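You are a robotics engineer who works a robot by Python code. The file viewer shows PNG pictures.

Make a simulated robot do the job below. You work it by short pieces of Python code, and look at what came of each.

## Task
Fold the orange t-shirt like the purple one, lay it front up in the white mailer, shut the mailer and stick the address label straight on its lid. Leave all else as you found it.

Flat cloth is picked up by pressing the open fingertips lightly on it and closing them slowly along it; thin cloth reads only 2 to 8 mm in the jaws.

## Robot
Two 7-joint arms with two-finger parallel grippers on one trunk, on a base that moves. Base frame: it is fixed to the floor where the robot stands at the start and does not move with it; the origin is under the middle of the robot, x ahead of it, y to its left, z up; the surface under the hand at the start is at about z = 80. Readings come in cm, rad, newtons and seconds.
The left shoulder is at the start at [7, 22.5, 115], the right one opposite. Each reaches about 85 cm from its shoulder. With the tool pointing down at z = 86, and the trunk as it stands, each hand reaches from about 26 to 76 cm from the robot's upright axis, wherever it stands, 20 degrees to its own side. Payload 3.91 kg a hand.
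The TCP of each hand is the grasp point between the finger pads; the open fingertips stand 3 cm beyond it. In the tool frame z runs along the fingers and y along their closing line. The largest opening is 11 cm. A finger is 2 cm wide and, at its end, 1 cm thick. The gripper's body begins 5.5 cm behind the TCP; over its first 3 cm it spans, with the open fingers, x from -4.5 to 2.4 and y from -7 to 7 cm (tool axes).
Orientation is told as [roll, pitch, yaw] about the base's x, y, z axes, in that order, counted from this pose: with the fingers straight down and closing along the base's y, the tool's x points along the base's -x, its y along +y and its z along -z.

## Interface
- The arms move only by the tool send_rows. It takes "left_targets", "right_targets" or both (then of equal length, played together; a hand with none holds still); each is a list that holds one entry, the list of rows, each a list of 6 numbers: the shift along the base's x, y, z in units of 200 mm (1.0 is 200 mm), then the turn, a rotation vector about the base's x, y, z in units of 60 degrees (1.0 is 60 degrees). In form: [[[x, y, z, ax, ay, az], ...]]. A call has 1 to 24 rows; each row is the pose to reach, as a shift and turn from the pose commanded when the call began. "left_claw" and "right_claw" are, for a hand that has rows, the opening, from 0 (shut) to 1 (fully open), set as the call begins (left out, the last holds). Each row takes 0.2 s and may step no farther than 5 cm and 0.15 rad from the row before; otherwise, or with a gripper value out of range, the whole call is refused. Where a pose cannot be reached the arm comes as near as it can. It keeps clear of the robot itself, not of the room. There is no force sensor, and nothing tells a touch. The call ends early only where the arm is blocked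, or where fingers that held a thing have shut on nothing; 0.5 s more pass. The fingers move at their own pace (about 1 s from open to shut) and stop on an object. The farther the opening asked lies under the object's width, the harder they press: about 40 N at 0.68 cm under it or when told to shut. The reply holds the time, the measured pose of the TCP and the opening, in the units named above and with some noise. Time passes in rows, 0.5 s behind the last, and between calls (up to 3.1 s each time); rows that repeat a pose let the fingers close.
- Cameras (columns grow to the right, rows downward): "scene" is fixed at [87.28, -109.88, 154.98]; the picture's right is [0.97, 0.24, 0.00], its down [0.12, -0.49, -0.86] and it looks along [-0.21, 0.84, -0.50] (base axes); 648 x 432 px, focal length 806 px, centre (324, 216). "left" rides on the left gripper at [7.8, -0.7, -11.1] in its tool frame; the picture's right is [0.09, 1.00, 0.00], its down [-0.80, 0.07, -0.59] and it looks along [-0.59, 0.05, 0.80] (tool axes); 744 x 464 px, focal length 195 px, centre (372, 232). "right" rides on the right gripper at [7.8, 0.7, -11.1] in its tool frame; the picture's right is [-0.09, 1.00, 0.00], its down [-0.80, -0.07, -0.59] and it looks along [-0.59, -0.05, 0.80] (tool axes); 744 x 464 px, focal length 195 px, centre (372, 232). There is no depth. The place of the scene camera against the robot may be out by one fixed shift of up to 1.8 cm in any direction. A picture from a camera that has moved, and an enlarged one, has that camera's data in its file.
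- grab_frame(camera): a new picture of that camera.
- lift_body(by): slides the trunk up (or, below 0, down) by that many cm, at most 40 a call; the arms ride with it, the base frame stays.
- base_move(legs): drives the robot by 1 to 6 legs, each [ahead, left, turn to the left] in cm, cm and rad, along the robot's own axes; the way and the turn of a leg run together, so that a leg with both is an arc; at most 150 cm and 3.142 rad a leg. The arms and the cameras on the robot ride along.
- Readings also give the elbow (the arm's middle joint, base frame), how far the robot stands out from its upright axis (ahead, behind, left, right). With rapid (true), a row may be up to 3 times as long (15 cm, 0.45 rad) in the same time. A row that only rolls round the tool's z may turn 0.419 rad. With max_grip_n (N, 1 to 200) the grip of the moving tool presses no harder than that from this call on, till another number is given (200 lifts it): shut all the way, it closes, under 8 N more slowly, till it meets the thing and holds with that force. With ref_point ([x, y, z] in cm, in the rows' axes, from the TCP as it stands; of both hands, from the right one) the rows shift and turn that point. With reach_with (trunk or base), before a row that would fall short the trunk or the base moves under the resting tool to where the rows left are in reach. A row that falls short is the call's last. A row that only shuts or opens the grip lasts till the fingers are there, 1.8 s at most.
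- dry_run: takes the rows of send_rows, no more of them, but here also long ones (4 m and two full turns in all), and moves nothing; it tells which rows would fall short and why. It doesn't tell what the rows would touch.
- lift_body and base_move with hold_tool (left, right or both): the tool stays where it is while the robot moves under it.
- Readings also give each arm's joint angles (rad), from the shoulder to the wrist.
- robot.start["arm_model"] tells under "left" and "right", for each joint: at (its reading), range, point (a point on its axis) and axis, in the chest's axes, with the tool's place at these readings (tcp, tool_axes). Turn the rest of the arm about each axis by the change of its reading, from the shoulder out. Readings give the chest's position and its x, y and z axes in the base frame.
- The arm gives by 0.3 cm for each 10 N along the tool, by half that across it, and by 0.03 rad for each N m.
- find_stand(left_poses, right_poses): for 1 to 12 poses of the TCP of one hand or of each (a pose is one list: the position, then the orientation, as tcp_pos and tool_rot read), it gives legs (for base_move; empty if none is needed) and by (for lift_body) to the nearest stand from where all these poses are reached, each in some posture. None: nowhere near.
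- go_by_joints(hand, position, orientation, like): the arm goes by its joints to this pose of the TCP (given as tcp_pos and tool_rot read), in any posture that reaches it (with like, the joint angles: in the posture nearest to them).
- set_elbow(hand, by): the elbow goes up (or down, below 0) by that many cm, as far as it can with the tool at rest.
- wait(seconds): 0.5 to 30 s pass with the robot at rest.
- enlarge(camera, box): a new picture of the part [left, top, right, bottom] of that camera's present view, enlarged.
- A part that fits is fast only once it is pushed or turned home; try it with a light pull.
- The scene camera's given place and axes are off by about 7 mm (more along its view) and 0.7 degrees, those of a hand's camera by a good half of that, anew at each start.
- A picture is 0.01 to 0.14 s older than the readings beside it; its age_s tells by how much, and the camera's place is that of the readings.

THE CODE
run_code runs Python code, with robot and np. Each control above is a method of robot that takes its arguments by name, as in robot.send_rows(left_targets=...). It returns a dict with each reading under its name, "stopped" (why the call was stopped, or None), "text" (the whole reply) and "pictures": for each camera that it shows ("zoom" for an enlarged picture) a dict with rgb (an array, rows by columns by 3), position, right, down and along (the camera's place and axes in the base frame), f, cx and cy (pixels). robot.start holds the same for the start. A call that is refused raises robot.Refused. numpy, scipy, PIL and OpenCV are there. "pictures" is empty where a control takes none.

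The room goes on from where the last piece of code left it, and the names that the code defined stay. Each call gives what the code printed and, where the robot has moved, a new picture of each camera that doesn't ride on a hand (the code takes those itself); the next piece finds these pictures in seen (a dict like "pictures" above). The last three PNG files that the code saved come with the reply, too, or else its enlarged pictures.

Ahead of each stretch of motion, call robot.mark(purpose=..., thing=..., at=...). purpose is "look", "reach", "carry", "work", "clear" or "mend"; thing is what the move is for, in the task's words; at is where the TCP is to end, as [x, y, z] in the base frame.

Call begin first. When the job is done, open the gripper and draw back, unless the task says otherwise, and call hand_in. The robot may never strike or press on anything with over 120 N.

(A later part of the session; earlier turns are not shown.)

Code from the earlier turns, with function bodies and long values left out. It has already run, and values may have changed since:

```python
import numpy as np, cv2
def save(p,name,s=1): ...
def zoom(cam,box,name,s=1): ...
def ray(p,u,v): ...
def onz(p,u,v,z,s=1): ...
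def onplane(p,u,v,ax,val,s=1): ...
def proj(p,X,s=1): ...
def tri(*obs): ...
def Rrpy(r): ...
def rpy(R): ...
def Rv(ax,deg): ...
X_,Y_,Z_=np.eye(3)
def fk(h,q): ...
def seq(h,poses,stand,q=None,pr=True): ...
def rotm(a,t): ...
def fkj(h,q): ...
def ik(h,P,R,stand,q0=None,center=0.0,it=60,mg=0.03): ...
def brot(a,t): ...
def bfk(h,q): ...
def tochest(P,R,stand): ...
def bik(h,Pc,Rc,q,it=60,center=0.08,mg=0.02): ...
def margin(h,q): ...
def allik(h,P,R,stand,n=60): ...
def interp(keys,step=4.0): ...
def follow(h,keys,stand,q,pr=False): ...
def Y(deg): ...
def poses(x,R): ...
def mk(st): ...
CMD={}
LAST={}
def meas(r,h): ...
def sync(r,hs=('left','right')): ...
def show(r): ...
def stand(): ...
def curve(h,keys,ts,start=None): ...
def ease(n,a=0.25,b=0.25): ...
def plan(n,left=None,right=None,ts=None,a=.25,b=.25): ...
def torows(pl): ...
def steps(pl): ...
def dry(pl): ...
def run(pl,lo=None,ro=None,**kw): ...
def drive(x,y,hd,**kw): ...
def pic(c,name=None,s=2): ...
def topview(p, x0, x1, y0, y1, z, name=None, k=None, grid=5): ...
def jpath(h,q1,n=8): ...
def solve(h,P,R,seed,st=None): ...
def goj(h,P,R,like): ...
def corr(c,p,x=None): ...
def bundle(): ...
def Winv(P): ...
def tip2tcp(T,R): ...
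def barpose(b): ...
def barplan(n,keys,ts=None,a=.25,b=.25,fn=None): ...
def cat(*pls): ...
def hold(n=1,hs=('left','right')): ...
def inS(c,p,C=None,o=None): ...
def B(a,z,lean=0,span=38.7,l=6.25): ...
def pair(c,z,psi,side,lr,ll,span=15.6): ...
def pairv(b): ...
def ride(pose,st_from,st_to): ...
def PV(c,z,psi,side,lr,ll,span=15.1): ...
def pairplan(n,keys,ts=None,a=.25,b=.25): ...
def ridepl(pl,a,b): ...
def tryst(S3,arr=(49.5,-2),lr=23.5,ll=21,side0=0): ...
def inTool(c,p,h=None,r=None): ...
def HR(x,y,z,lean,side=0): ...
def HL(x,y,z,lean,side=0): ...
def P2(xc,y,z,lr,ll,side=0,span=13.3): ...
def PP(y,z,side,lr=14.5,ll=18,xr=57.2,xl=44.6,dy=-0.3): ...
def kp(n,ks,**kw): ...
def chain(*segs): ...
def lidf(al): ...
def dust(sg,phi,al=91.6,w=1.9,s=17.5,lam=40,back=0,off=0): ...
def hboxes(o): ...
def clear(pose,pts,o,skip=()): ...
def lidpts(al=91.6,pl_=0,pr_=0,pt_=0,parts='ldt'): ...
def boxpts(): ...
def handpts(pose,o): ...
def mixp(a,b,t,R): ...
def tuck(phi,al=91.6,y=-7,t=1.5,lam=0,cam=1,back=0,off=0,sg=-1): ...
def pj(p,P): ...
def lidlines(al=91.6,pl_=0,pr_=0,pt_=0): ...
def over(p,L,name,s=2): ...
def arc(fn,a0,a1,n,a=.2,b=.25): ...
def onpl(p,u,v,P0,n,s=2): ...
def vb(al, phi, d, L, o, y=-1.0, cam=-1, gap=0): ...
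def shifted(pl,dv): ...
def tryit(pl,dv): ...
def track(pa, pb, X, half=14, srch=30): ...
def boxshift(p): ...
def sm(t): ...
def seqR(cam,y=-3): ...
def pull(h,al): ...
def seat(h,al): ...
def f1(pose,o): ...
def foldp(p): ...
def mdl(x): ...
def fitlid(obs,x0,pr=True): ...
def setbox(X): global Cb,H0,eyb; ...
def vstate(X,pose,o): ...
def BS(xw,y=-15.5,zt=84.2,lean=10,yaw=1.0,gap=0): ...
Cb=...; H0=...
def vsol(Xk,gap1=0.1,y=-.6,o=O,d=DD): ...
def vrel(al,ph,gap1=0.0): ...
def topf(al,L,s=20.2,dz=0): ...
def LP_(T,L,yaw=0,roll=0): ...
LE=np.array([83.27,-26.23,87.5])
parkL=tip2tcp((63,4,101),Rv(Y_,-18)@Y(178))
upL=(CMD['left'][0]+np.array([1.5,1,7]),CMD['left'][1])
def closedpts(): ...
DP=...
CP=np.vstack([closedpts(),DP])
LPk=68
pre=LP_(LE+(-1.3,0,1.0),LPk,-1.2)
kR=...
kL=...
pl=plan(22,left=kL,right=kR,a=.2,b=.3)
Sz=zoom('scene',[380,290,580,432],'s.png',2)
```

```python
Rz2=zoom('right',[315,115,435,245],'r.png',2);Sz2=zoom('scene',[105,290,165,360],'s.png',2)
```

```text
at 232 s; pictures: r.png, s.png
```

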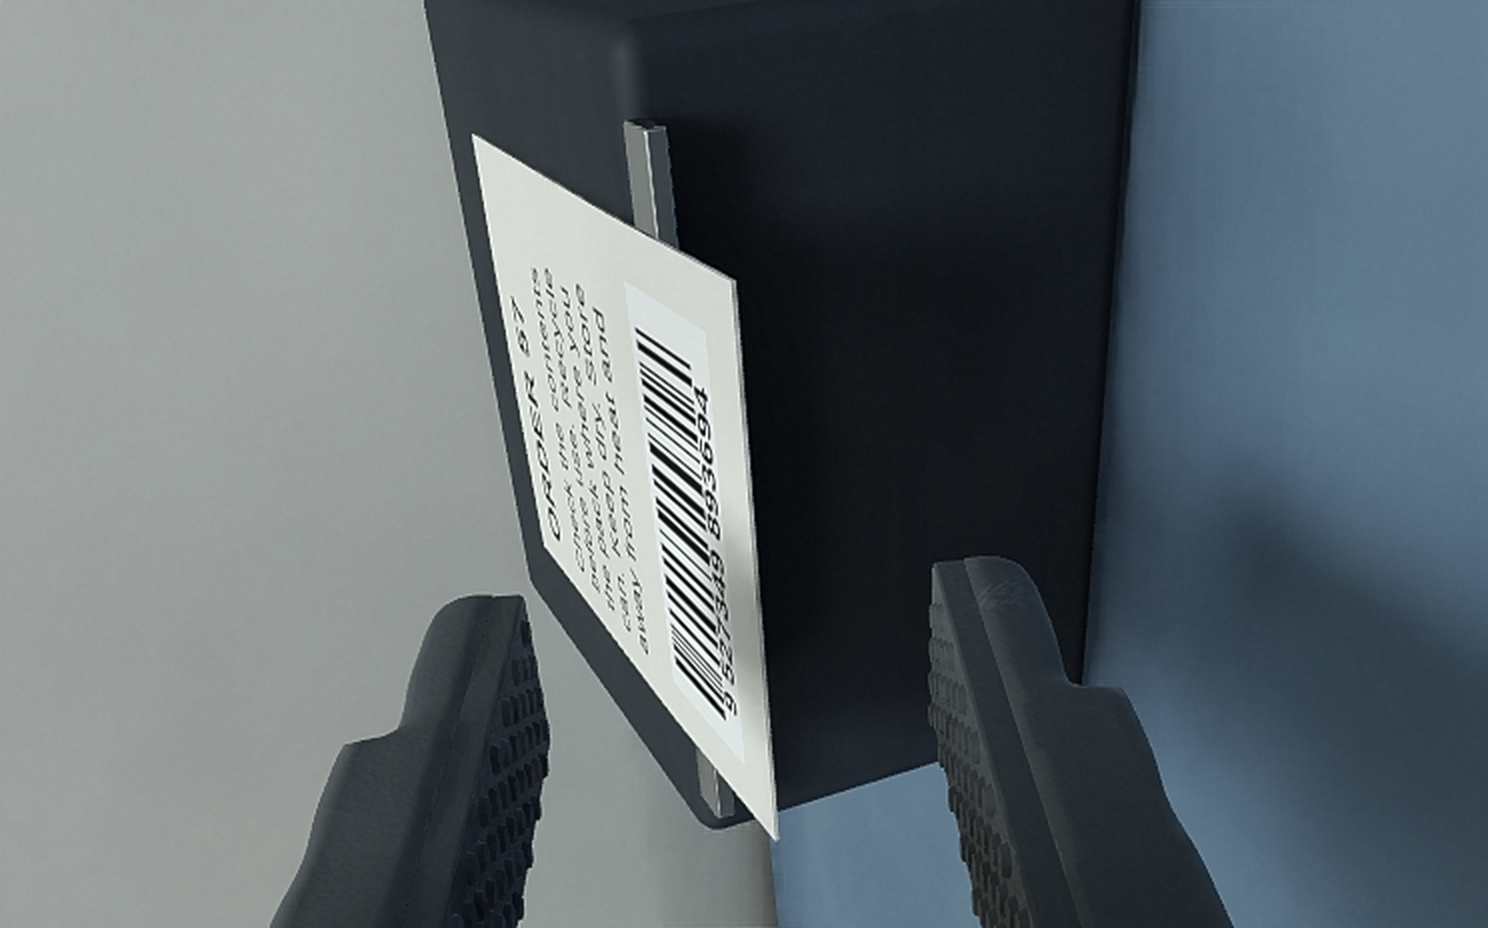

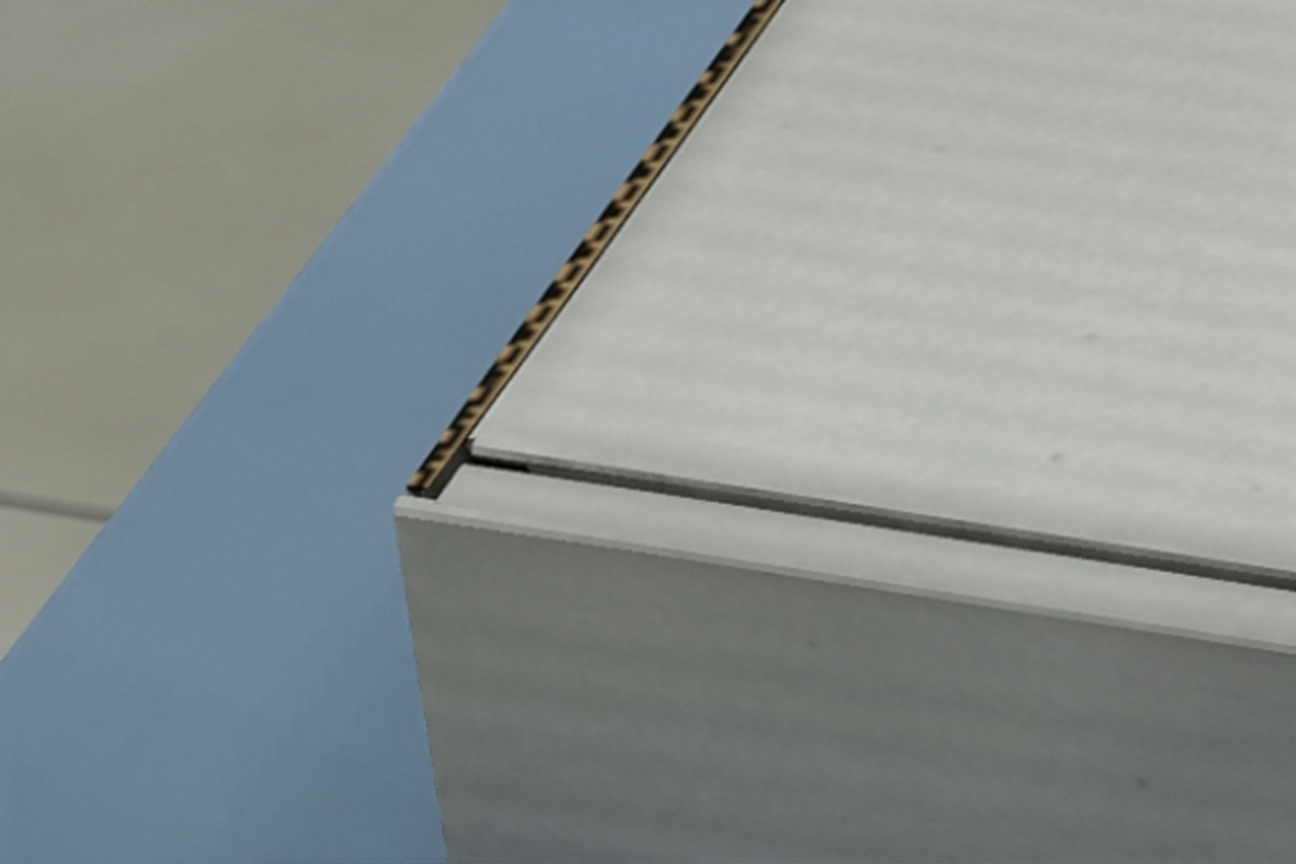

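```python
print(CMD)
print(LE,LPk)
S=pic('scene','S.png'); R=pic('right','R.png'); L=pic('left','L.png')
```

```text
{'left': (array([ 60.57,   5.5 , 103.85]), array([[ 0.95, -0.03,  0.31],
       [-0.03, -1.  , -0.  ],
       [ 0.31, -0.01, -0.95]])), 'right': (array([ 79.19, -26.17,  89.62]), array([[-0.02, -0.37,  0.93],
       [-1.  ,  0.01, -0.02],
       [-0.  , -0.93, -0.37]]))}
[ 83.27 -26.23  87.5 ] 68
at 232 s; pictures: S.png, R.png, L.png
```

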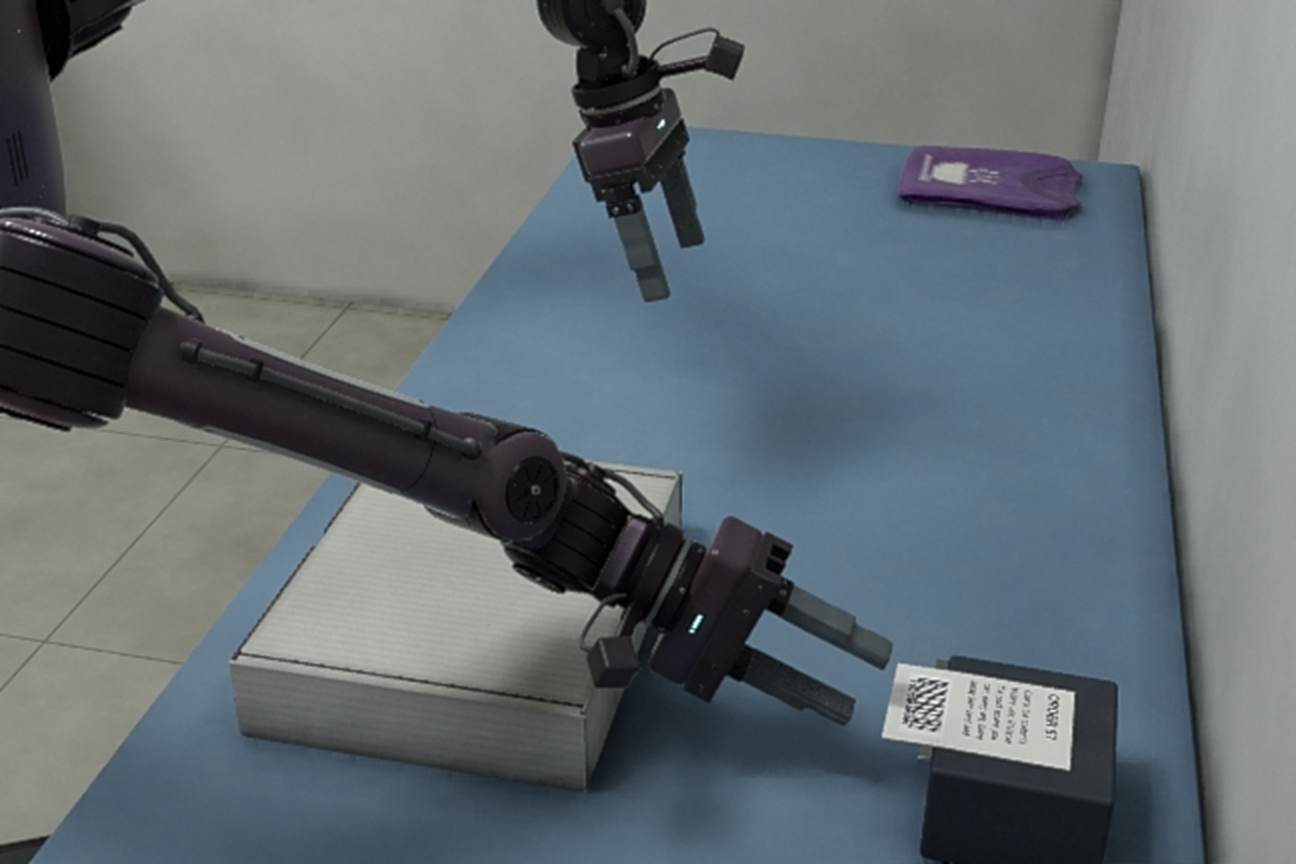

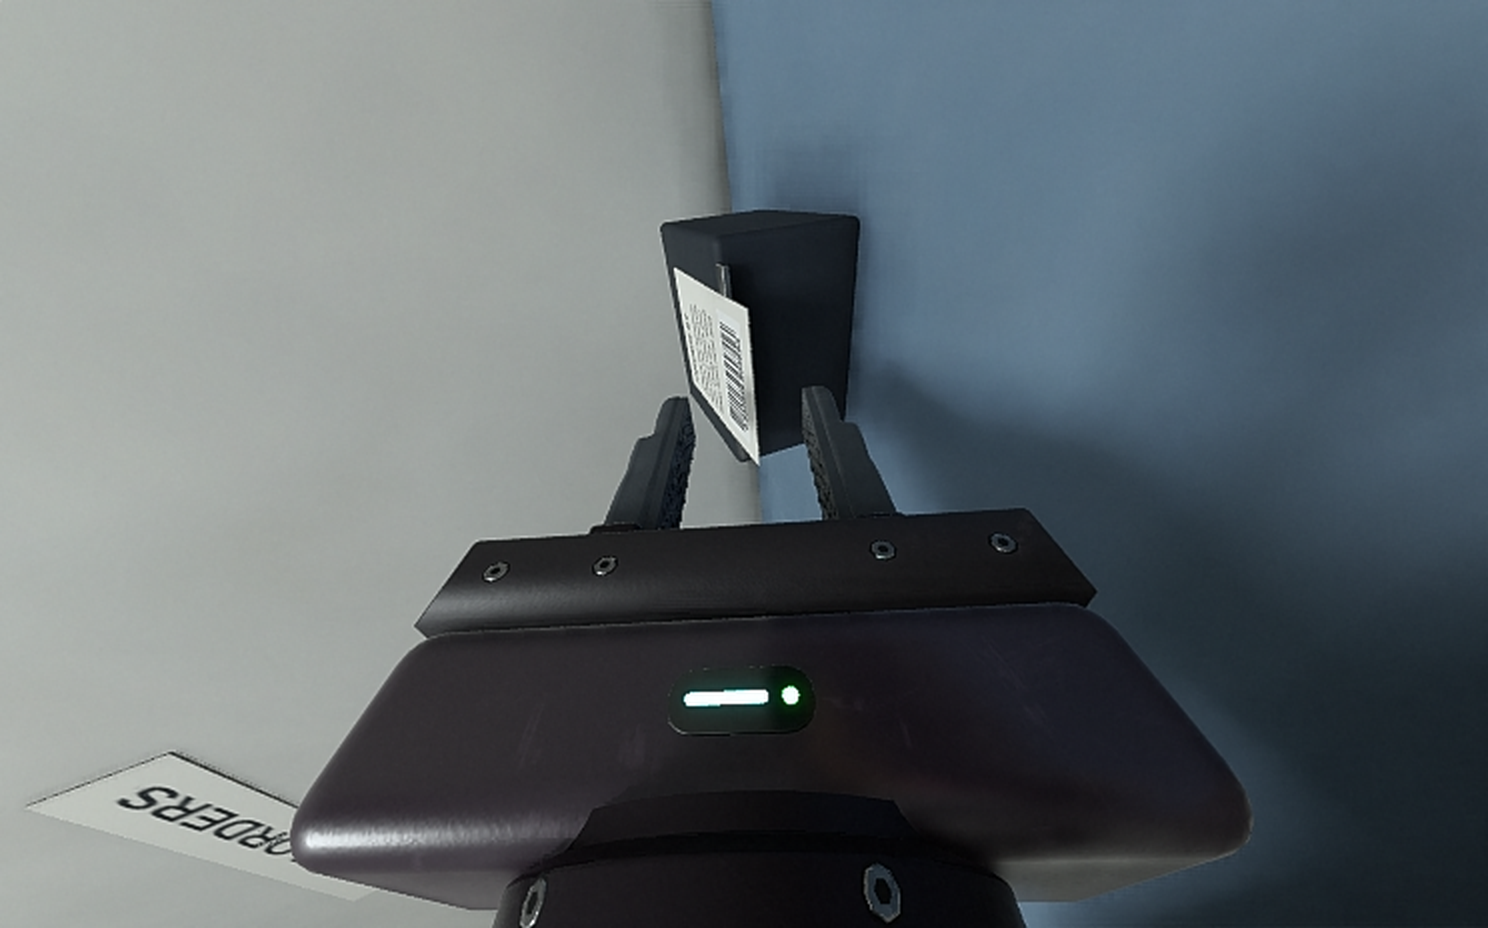

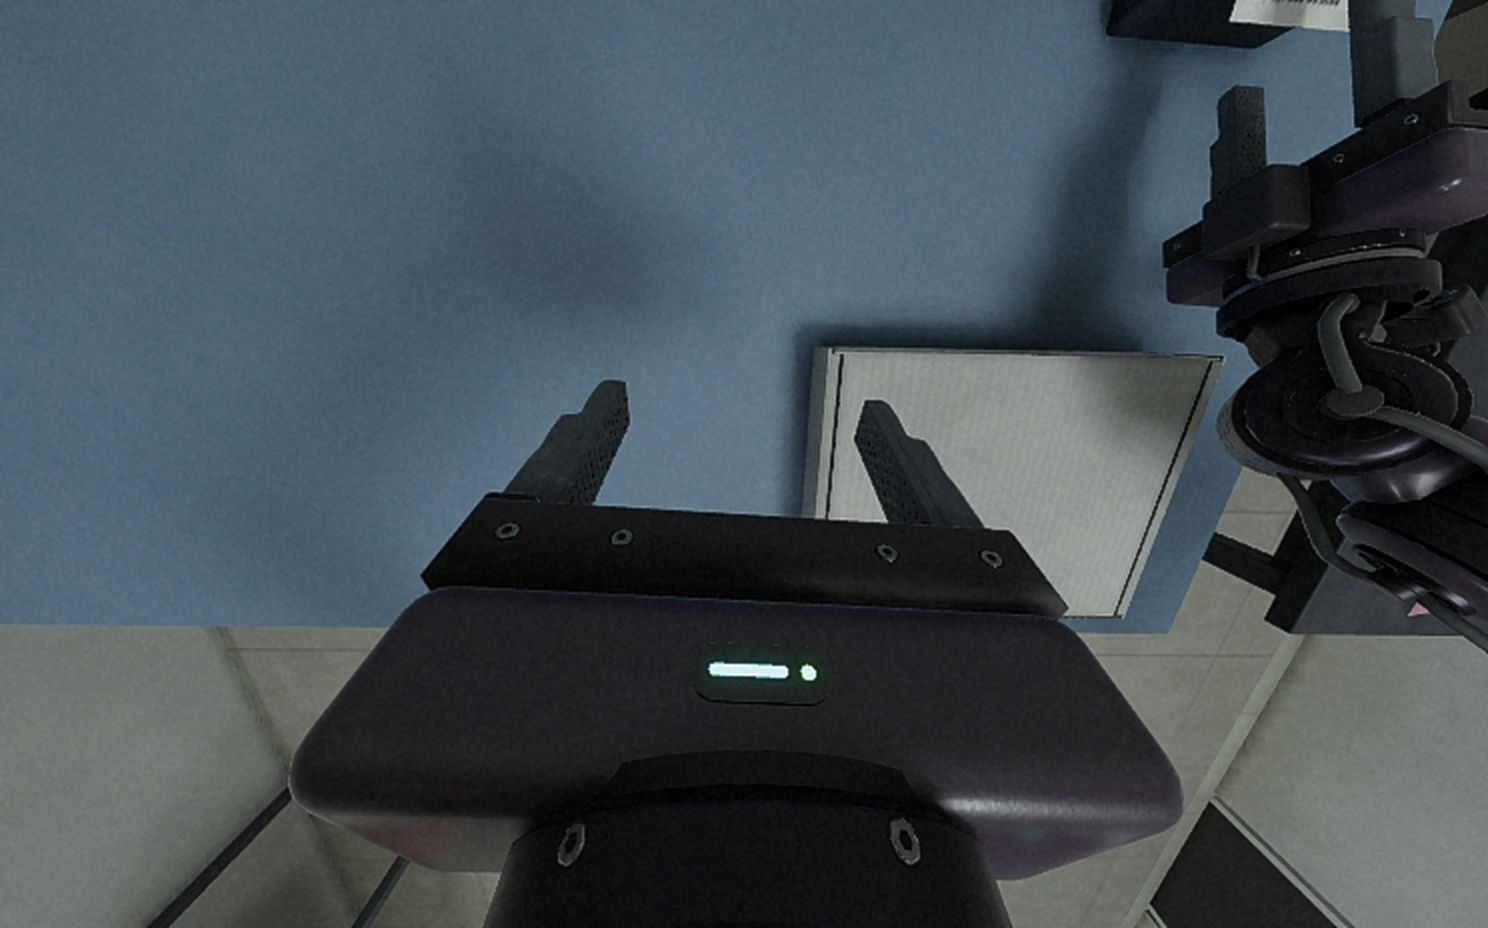

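```python
for nm,a,b in [('nearR',(735,280),(411,478)),('nearL',(778,840),(459,253)),('farR',(471,134),(982,577)),('farL',(543,545),(996,340))]:
    try:
        print(nm, tri((Rz2,a[0],a[1],2),(Sz,b[0],b[1],2)), onz(Rz2,a[0],a[1],87.5,2))
    except Exception as e: print(nm,e)
print('bar',onz(Rz2,646,126,87.4,2),onz(Rz2,722,815,87.4,2))
for Ln in [68,72,75,78]:
    ps=LP_(LE+np.array([1.9,0,0]),Ln,-1.2)
    print(Ln,ps[0],clear(ps,CP,2.6))
    d=dry(plan(4,right=[ps])); print('every row' in d['text'], d['text'][:200])
print(LAST['r']['text'])
```

```text
nearR (array([ 83.1 , -30.31,  87.32]), [0.26, 0.26]) [ 83.16 -30.14  87.5 ]
nearL (array([ 83.21, -22.85,  87.43]), [0.21, 0.21]) [ 83.42 -22.53  87.5 ]
farR (array([ 94.64, -30.54,  87.36]), [0.31, 0.31]) [ 95.11 -30.28  87.5 ]
farL (array([ 94.74, -22.99,  87.44]), [0.28, 0.28]) [ 95.43 -22.51  87.5 ]
bar [ 85.85 -31.34  87.4 ] [ 86.08 -21.31  87.4 ]
68 [ 82.39 -26.17  88.62] (1.2, 'tip+')
 step right 1.02 0.0
every row is in reach
True every row is in reach
72 [ 82.32 -26.17  88.43] (1.1, 'tip+')
 step right 1.02 0.021
every row is in reach
True every row is in reach
75 [ 82.27 -26.17  88.28] (1.1, 'wrist')
 step right 1.03 0.037
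every row is in reach
True every row is in reach
78 [ 82.24 -26.17  88.12] (0.1, 'wrist')
 step right 1.04 0.053
every row is in reach
True every row is in reach
clock: 231.9
left_tcp_pos: [60.62, 5.47, 103.88]
left_tool_rot: [-0.01, 0.314, 3.103]
left_opening: 9.55
left_joint angles: [2.084, 0.78, -1.998, 1.691, -1.262, 0.106, -0.728]
left_elbow: [30.0, 24.0, 131.0]
right_tcp_pos: [79.22, -26.34, 89.53]
right_tool_rot: [-1.185, -0.002, 1.552]
right_opening: 4.38
right_joint angles: [1.543, 0.244, -2.229, 1.166, -0.22, -0.777, 0.812]
right_elbow: [40.7, -46.4, 118.5]
left joints allow a turn about the tool's z of: [2.443, -3.665]
right joints allow a turn about the tool's z of: [4.538, -4.189]
trunk travel left (down, up): [-70.1, 23.9]
robot x, y, heading: [3.98, -18.91, 0.02]
stands out: [79.0, 26.0, 50.0, 36.0]
chest position: [4.35, -18.78, 120.56]
chest axes: [[0.9998, 0.0198, -0.0051], [-0.0198, 0.9998, -0.0007], [0.0051, 0.0008, 1.0]]
at 232 s; pictures: scene
```

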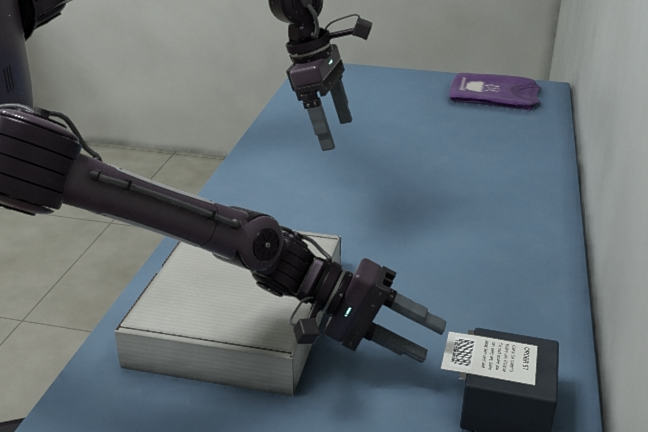

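```python
LPk=72
tipP=LE+np.array([1.85,-0.1,0.0])
ps=LP_(tipP,LPk,-1.2)
robot.mark(purpose='reach',thing='address label',at=[float(v) for v in ps[0]])
r=run(plan(4,right=[ps]),ro=2.6)
print(r['stopped'],r['right_tcp_pos'],r['right_opening'],ps[0])
Sz3=zoom('scene',[380,290,580,432],'Sz3.png',2)
Rz3=zoom('right',[300,90,460,270],'Rz3.png',2)
```

```text
t 233.3 stopped: None base [3.98, -18.91, 0.02] chest 120.55
  left [ 60.6    5.51 103.89] [ -0.57  18.11 177.9 ] open 9.55 dP [0.03 0.01 0.04] dR [-0.08 -0.11 -0.02] q [ 2.09  0.78 -2.    1.69 -1.26  0.11 -0.73]
  right [ 82.3  -26.37  88.43] [-72.08  -0.11  88.69] open 2.59 dP [ 0.03 -0.1   0.  ] dR [ 0.11 -0.08 -0.11] q [ 1.44  0.17 -2.22  0.95 -0.08 -0.74  0.71]
None [82.3, -26.37, 88.43] 2.59 [ 82.27 -26.27  88.43]
at 233 s; pictures: scene, Sz3.png, Rz3.png
```

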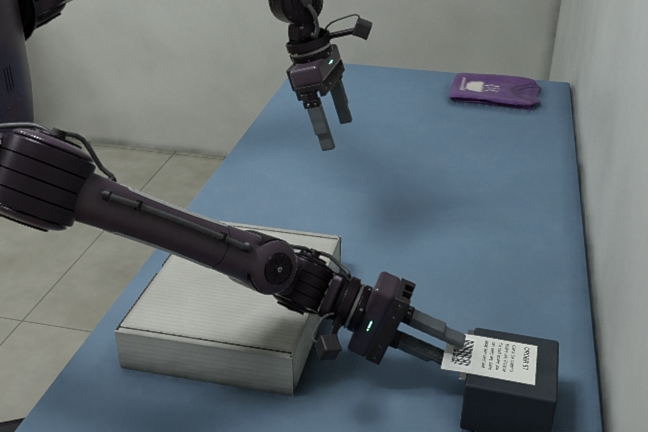

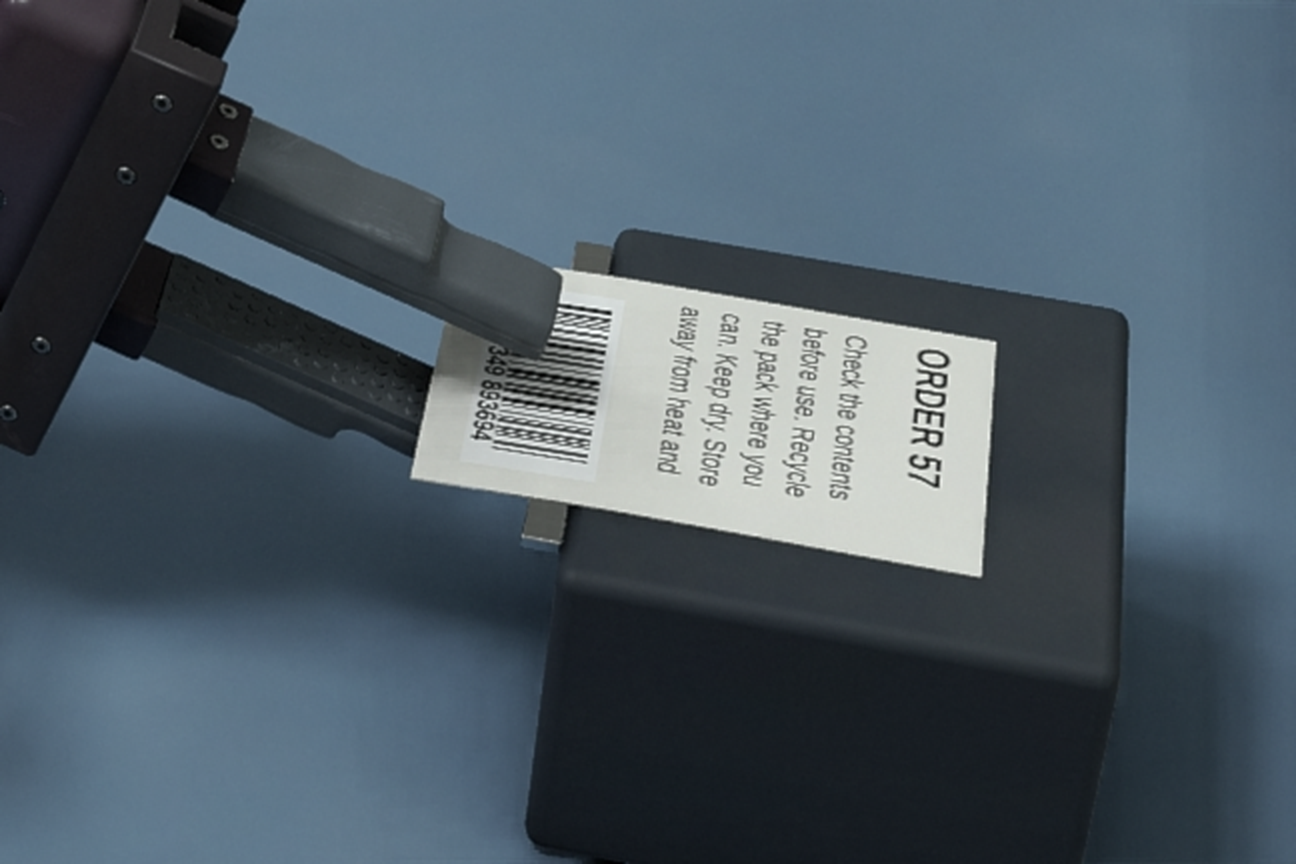

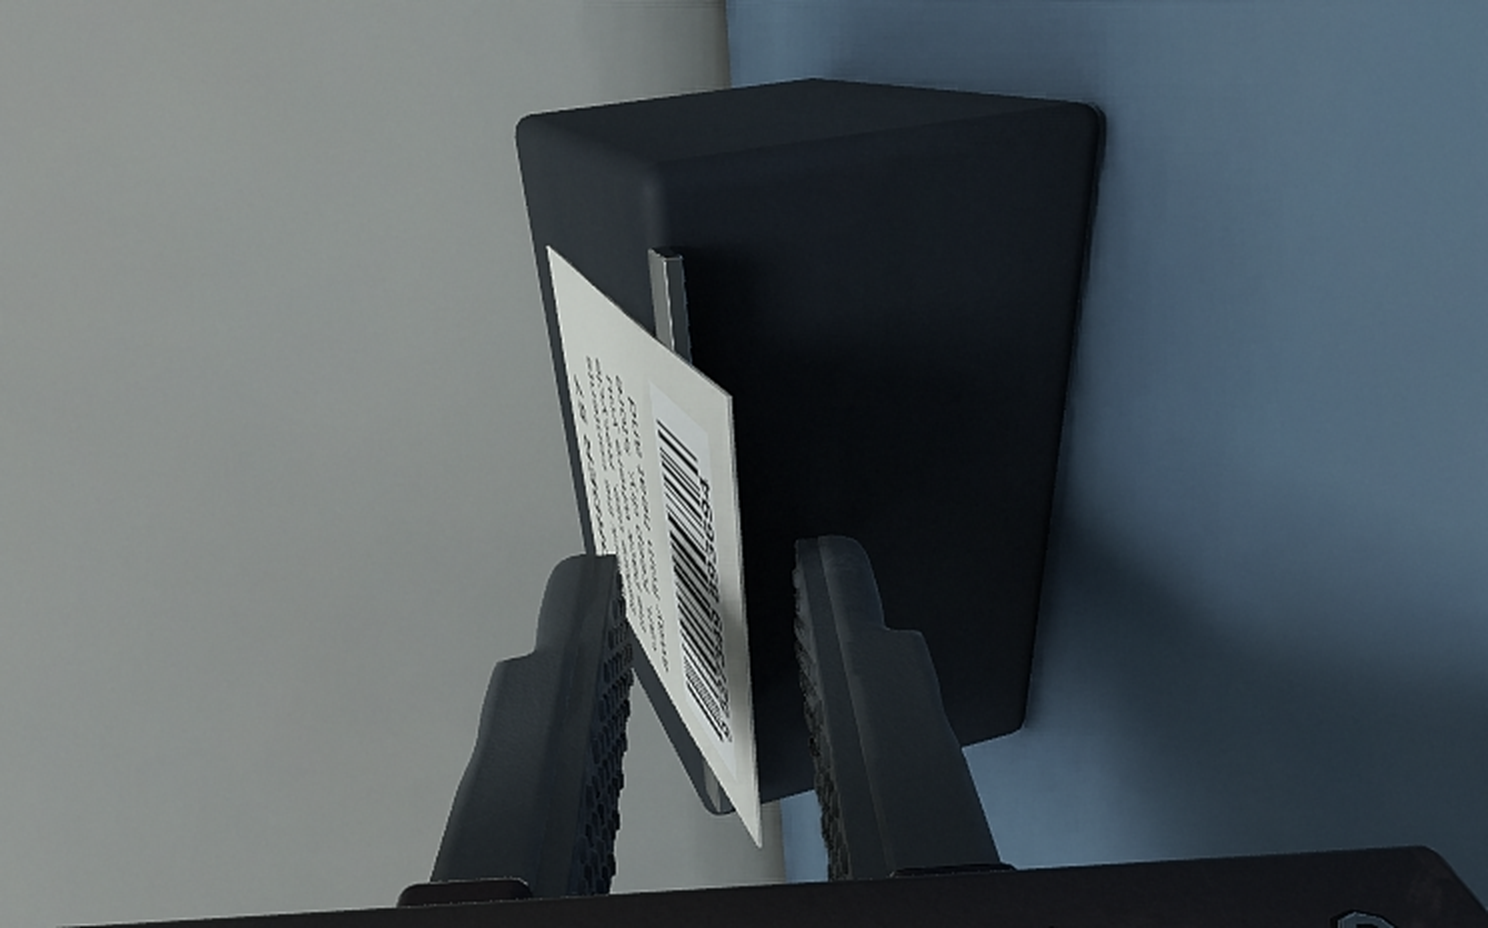

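```python
r=run(hold(1,['right']),ro=0)
print(r['stopped'],r['right_tcp_pos'],r['right_opening'])
Sz4=zoom('scene',[380,290,580,432],'Sz4.png',2)
Rz4=zoom('right',[300,90,460,270],'Rz4.png',2)
```

```text
t 234.4 stopped: None base [3.97, -18.91, 0.02] chest 120.57
  left [ 60.54   5.5  103.91] [ -0.57  18.11 177.9 ] open 9.55 dP [-0.03  0.    0.06] dR [-0.08 -0.11 -0.02] q [ 2.08  0.78 -2.    1.69 -1.26  0.11 -0.73]
  right [ 82.35 -26.38  89.03] [-73.22  -0.11  88.69] open 0.0 dP [ 0.08 -0.11  0.6 ] dR [ 0.09 -1.23 -0.11] q [ 1.44  0.17 -2.23  0.95 -0.07 -0.74  0.71]
None [82.35, -26.38, 89.03] 0.0
at 234 s; pictures: scene, Sz4.png, Rz4.png
```

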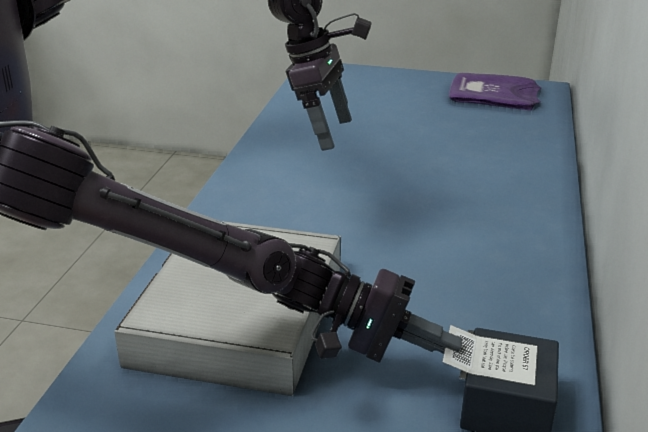

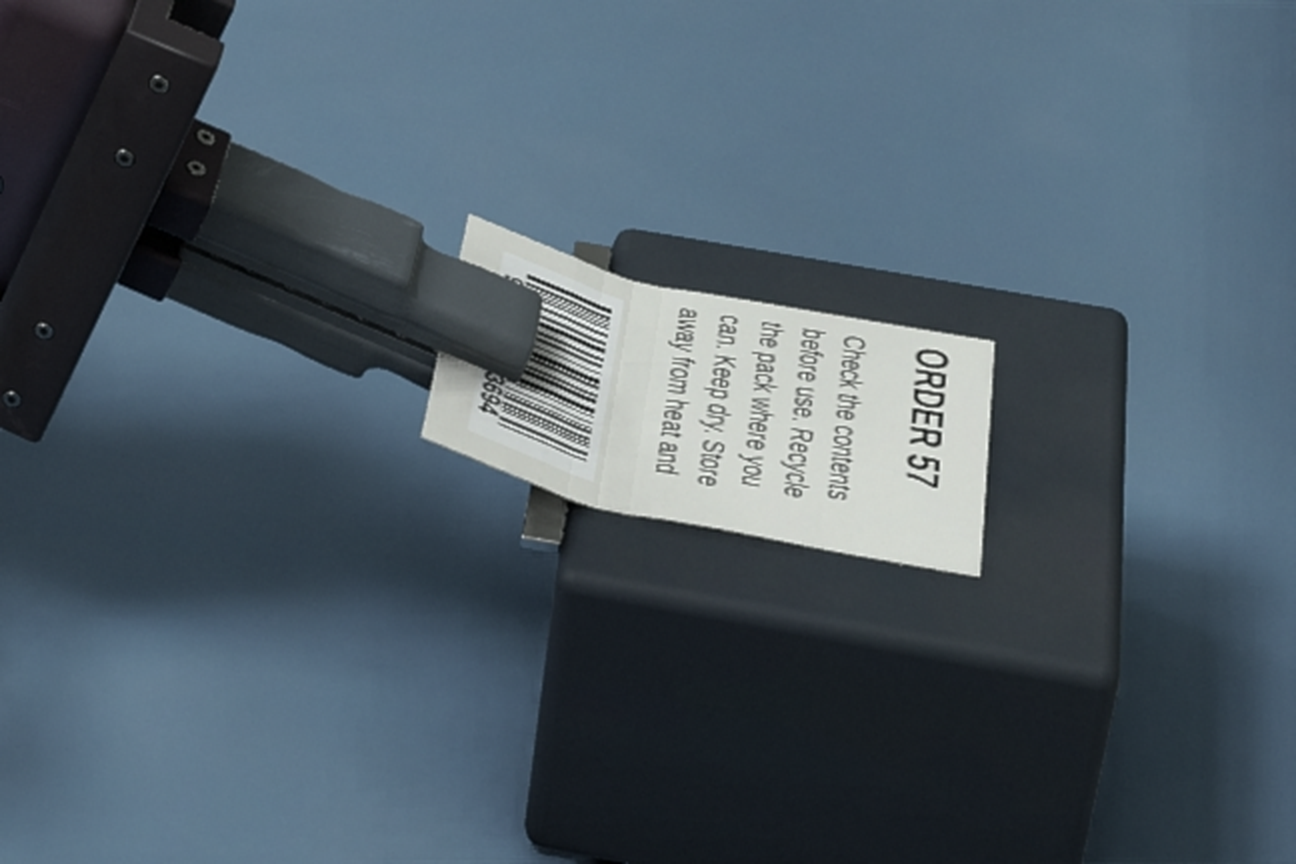

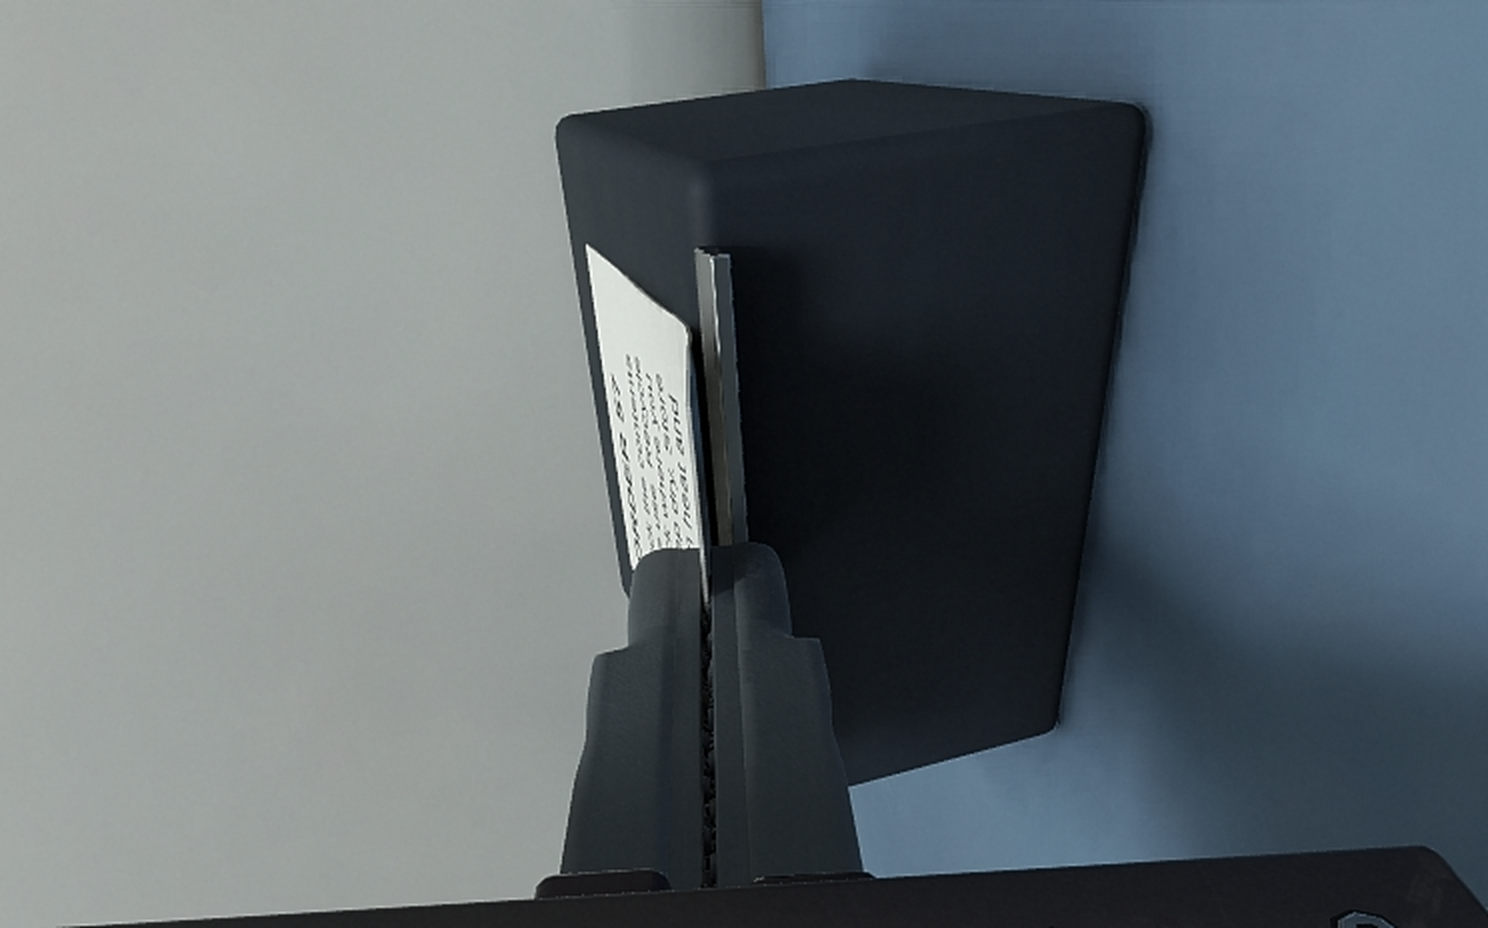

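```python
p1=LP_(tipP+np.array([0.1,0,2.2]),70,-1.2)
p2=LP_(tipP+np.array([0.6,0,5.5]),66,-1.2)
robot.mark(purpose='work',thing='address label',at=[float(v) for v in p2[0]])
r=run(plan(7,right=[p1,p2]))
print(r['stopped'],r['right_tcp_pos'],r['right_opening'])
Sz5=zoom('scene',[380,270,590,432],'Sz5.png',2)
Rz5=zoom('right',[300,90,500,290],'Rz5.png',2)
```

```text
t 236.2 stopped: None base [3.98, -18.91, 0.02] chest 120.55
  left [ 60.62   5.5  103.88] [ -0.63  17.99 177.9 ] open 9.55 dP [0.05 0.   0.03] dR [-0.02 -0.    0.  ] q [ 2.09  0.78 -2.    1.69 -1.26  0.11 -0.73]
  right [ 83.01 -26.39  94.17] [-66.    -0.11  88.69] open 0.0 dP [ 0.03 -0.12 -0.05] dR [ 0.11 -0.01 -0.11] q [ 1.55  0.25 -2.06  1.05 -0.32 -0.66  0.69]
None [83.01, -26.39, 94.17] 0.0
at 236 s; pictures: scene, Sz5.png, Rz5.png
```

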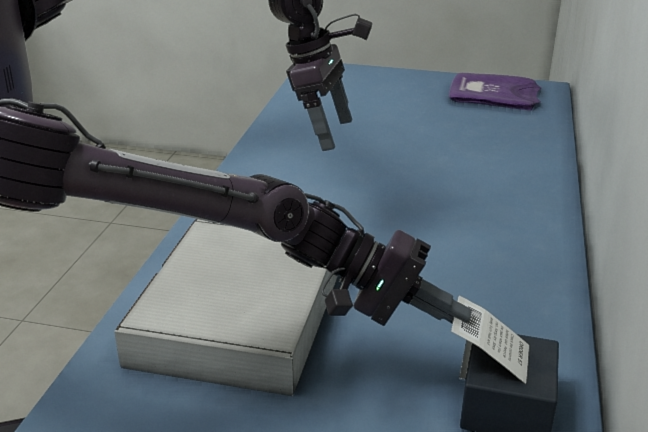

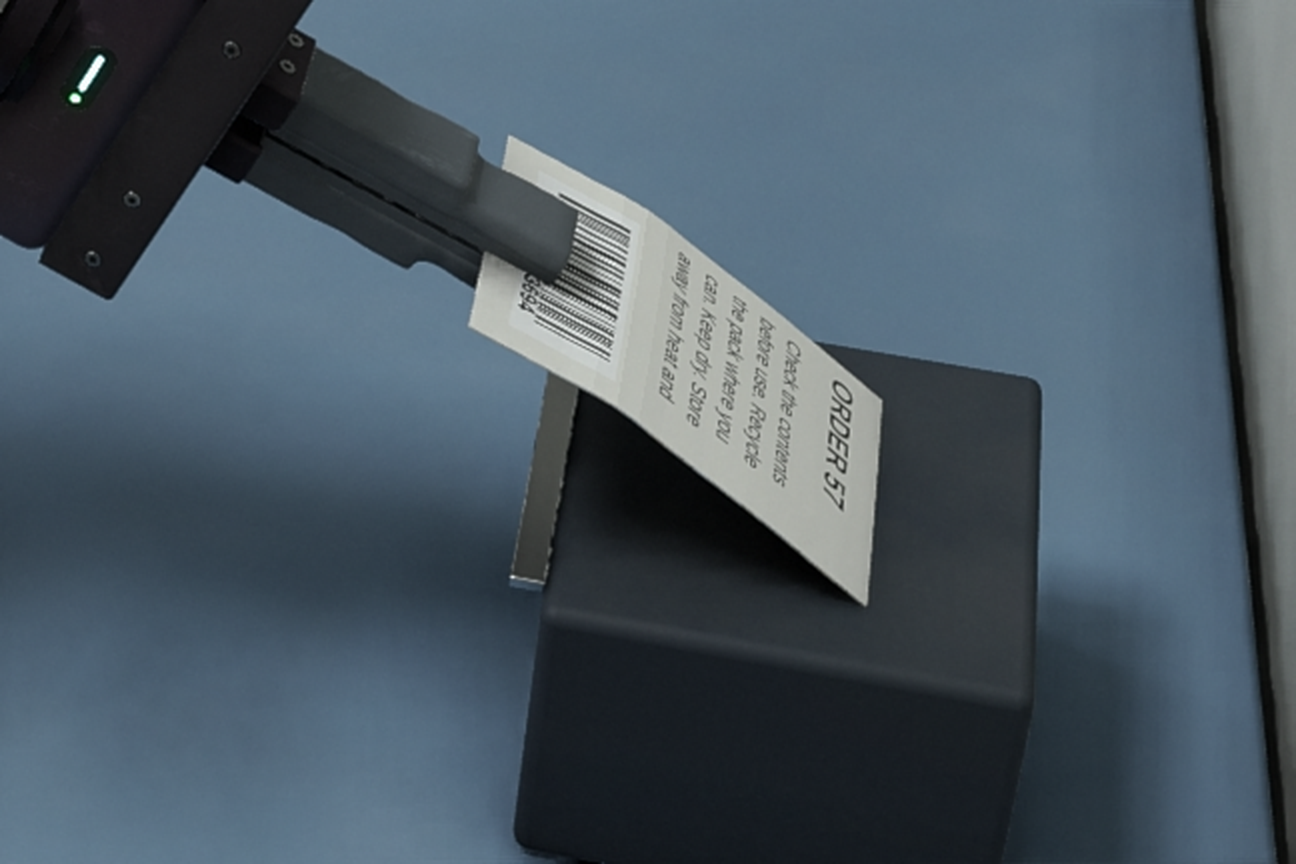

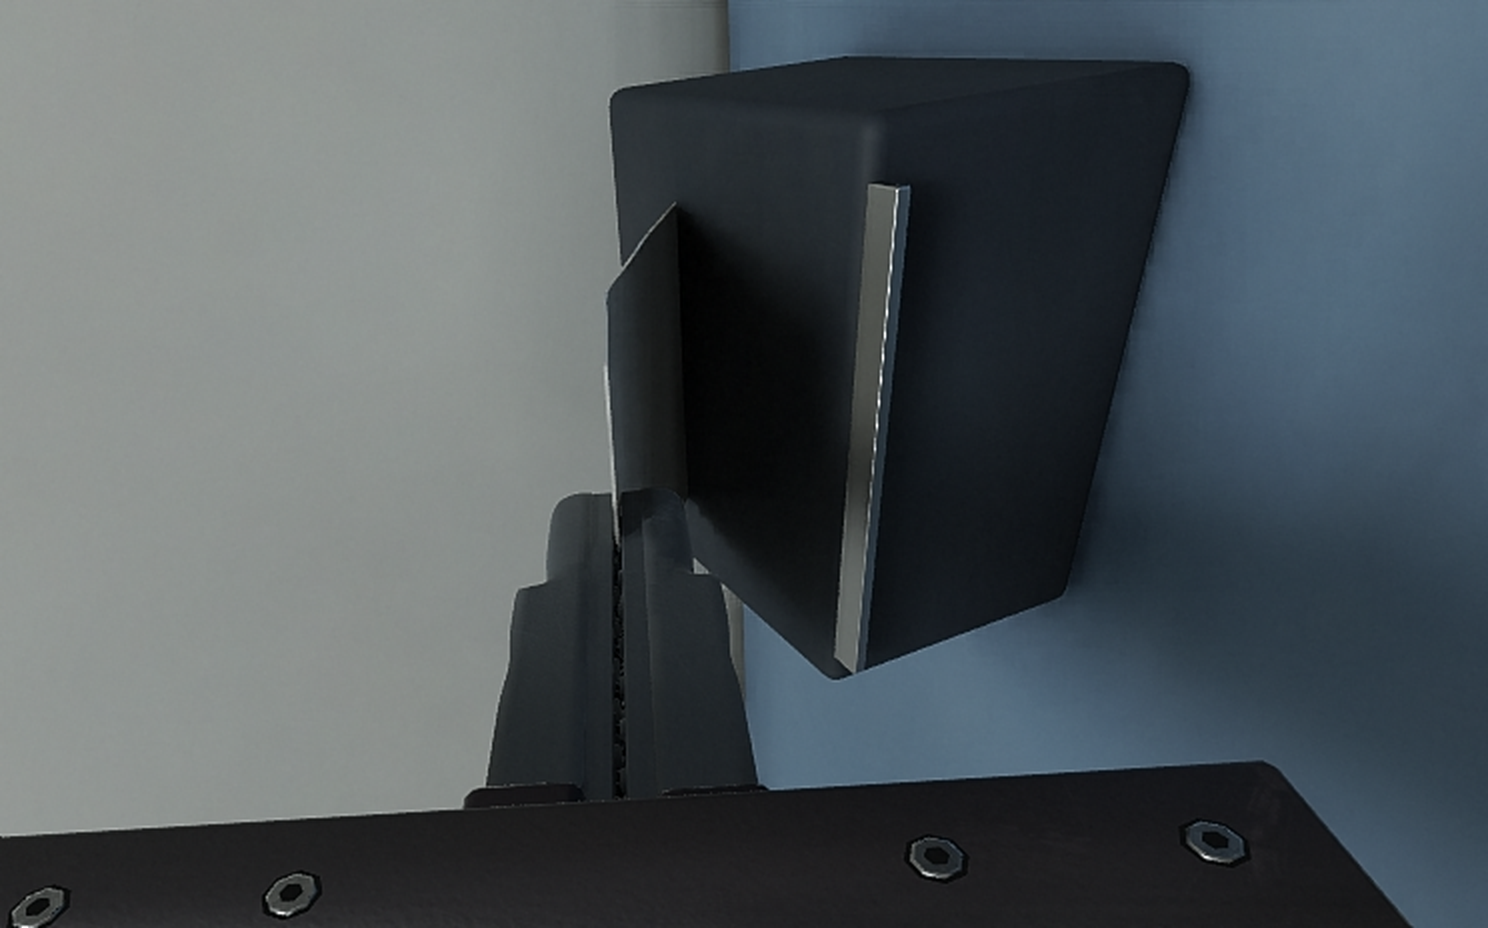

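```python
Sb=zoom('scene',[100,210,360,400],'Sb.png',2)
Lb=zoom('left',[385,160,635,320],'Lb.png',2)
for Ln in [58,62]:
  for dv in [(-8,0,0),(-12,0,0),(-16,0,0)]:
    a=LP_(np.array([50.5,-16.5,96]),Ln,1.2); b=LP_(np.array([48.4,-16.5,87.6]),Ln,1.2); c=LP_(np.array([44.0,-16.5,90.6]),Ln,1.2)
    try:
        print(Ln,dv,tryit(plan(20,right=[a,b,c]),dv))
    except Exception as e: print(e)
```

```text
58 (-8, 0, 0) right hand would fall short: row 10, 11, 12, 13, 14, 15, 16, 17, 18, 19, 20, 21 (row 10: the arm would meet the robot's body; short by 1.0 cm and 0.0 rad; the last pose is in reach with the trunk moved by 10.0 cm; with reach_with the robot looks for a place from which the rows are in reach)
58 (-12, 0, 0) right hand would fall short: row 9, 10, 11, 12, 13, 14, 15, 16, 17, 18, 19, 20, 21 (row 9: the arm would meet the robot's body; short by 0.8 cm and 0.0 rad; the last pose is in reach with the trunk moved by 10.0 cm; with reach_with the robot looks for a place from which the rows are in reach)
58 (-16, 0, 0) right hand would fall short: row 8, 9, 10, 11, 12, 13, 14, 15, 16, 17, 18, 19, 20, 21 (row 8: the arm would meet the robot's body; short by 0.3 cm and 0.0 rad; the last pose is in reach with the trunk moved by 15.0 cm; with reach_with the robot looks for a place from which the rows are in reach)
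62 (-8, 0, 0) right hand would fall short: row 11, 12, 13, 14, 15, 16, 19, 20, 21 (row 11: the arm would meet the robot's body; short by 1.7 cm and 0.0 rad; the last pose is in reach with the trunk moved by 10.0 cm; with reach_with the robot looks for a place from which the rows are in reach)
62 (-12, 0, 0) right hand would fall short: row 10, 11, 12, 13, 14, 15, 16, 17, 18, 19, 20, 21 (row 10: the arm would meet the robot's body; short by 2.3 cm and 0.0 rad; the last pose is in reach with the trunk moved by 10.0 cm; with reach_with the robot looks for a place from which the rows are in reach)
62 (-16, 0, 0) right hand would fall short: row 9, 10, 11, 12, 13, 14, 15, 16, 17, 18, 19, 20, 21 (row 9: the arm would meet the robot's body; short by 2.4 cm and 0.0 rad; the last pose is in reach with the trunk moved by 20.0 cm; with reach_with the robot looks for a place from which the rows are in reach)
at 236 s; pictures: scene, Sb.png, Lb.png
```

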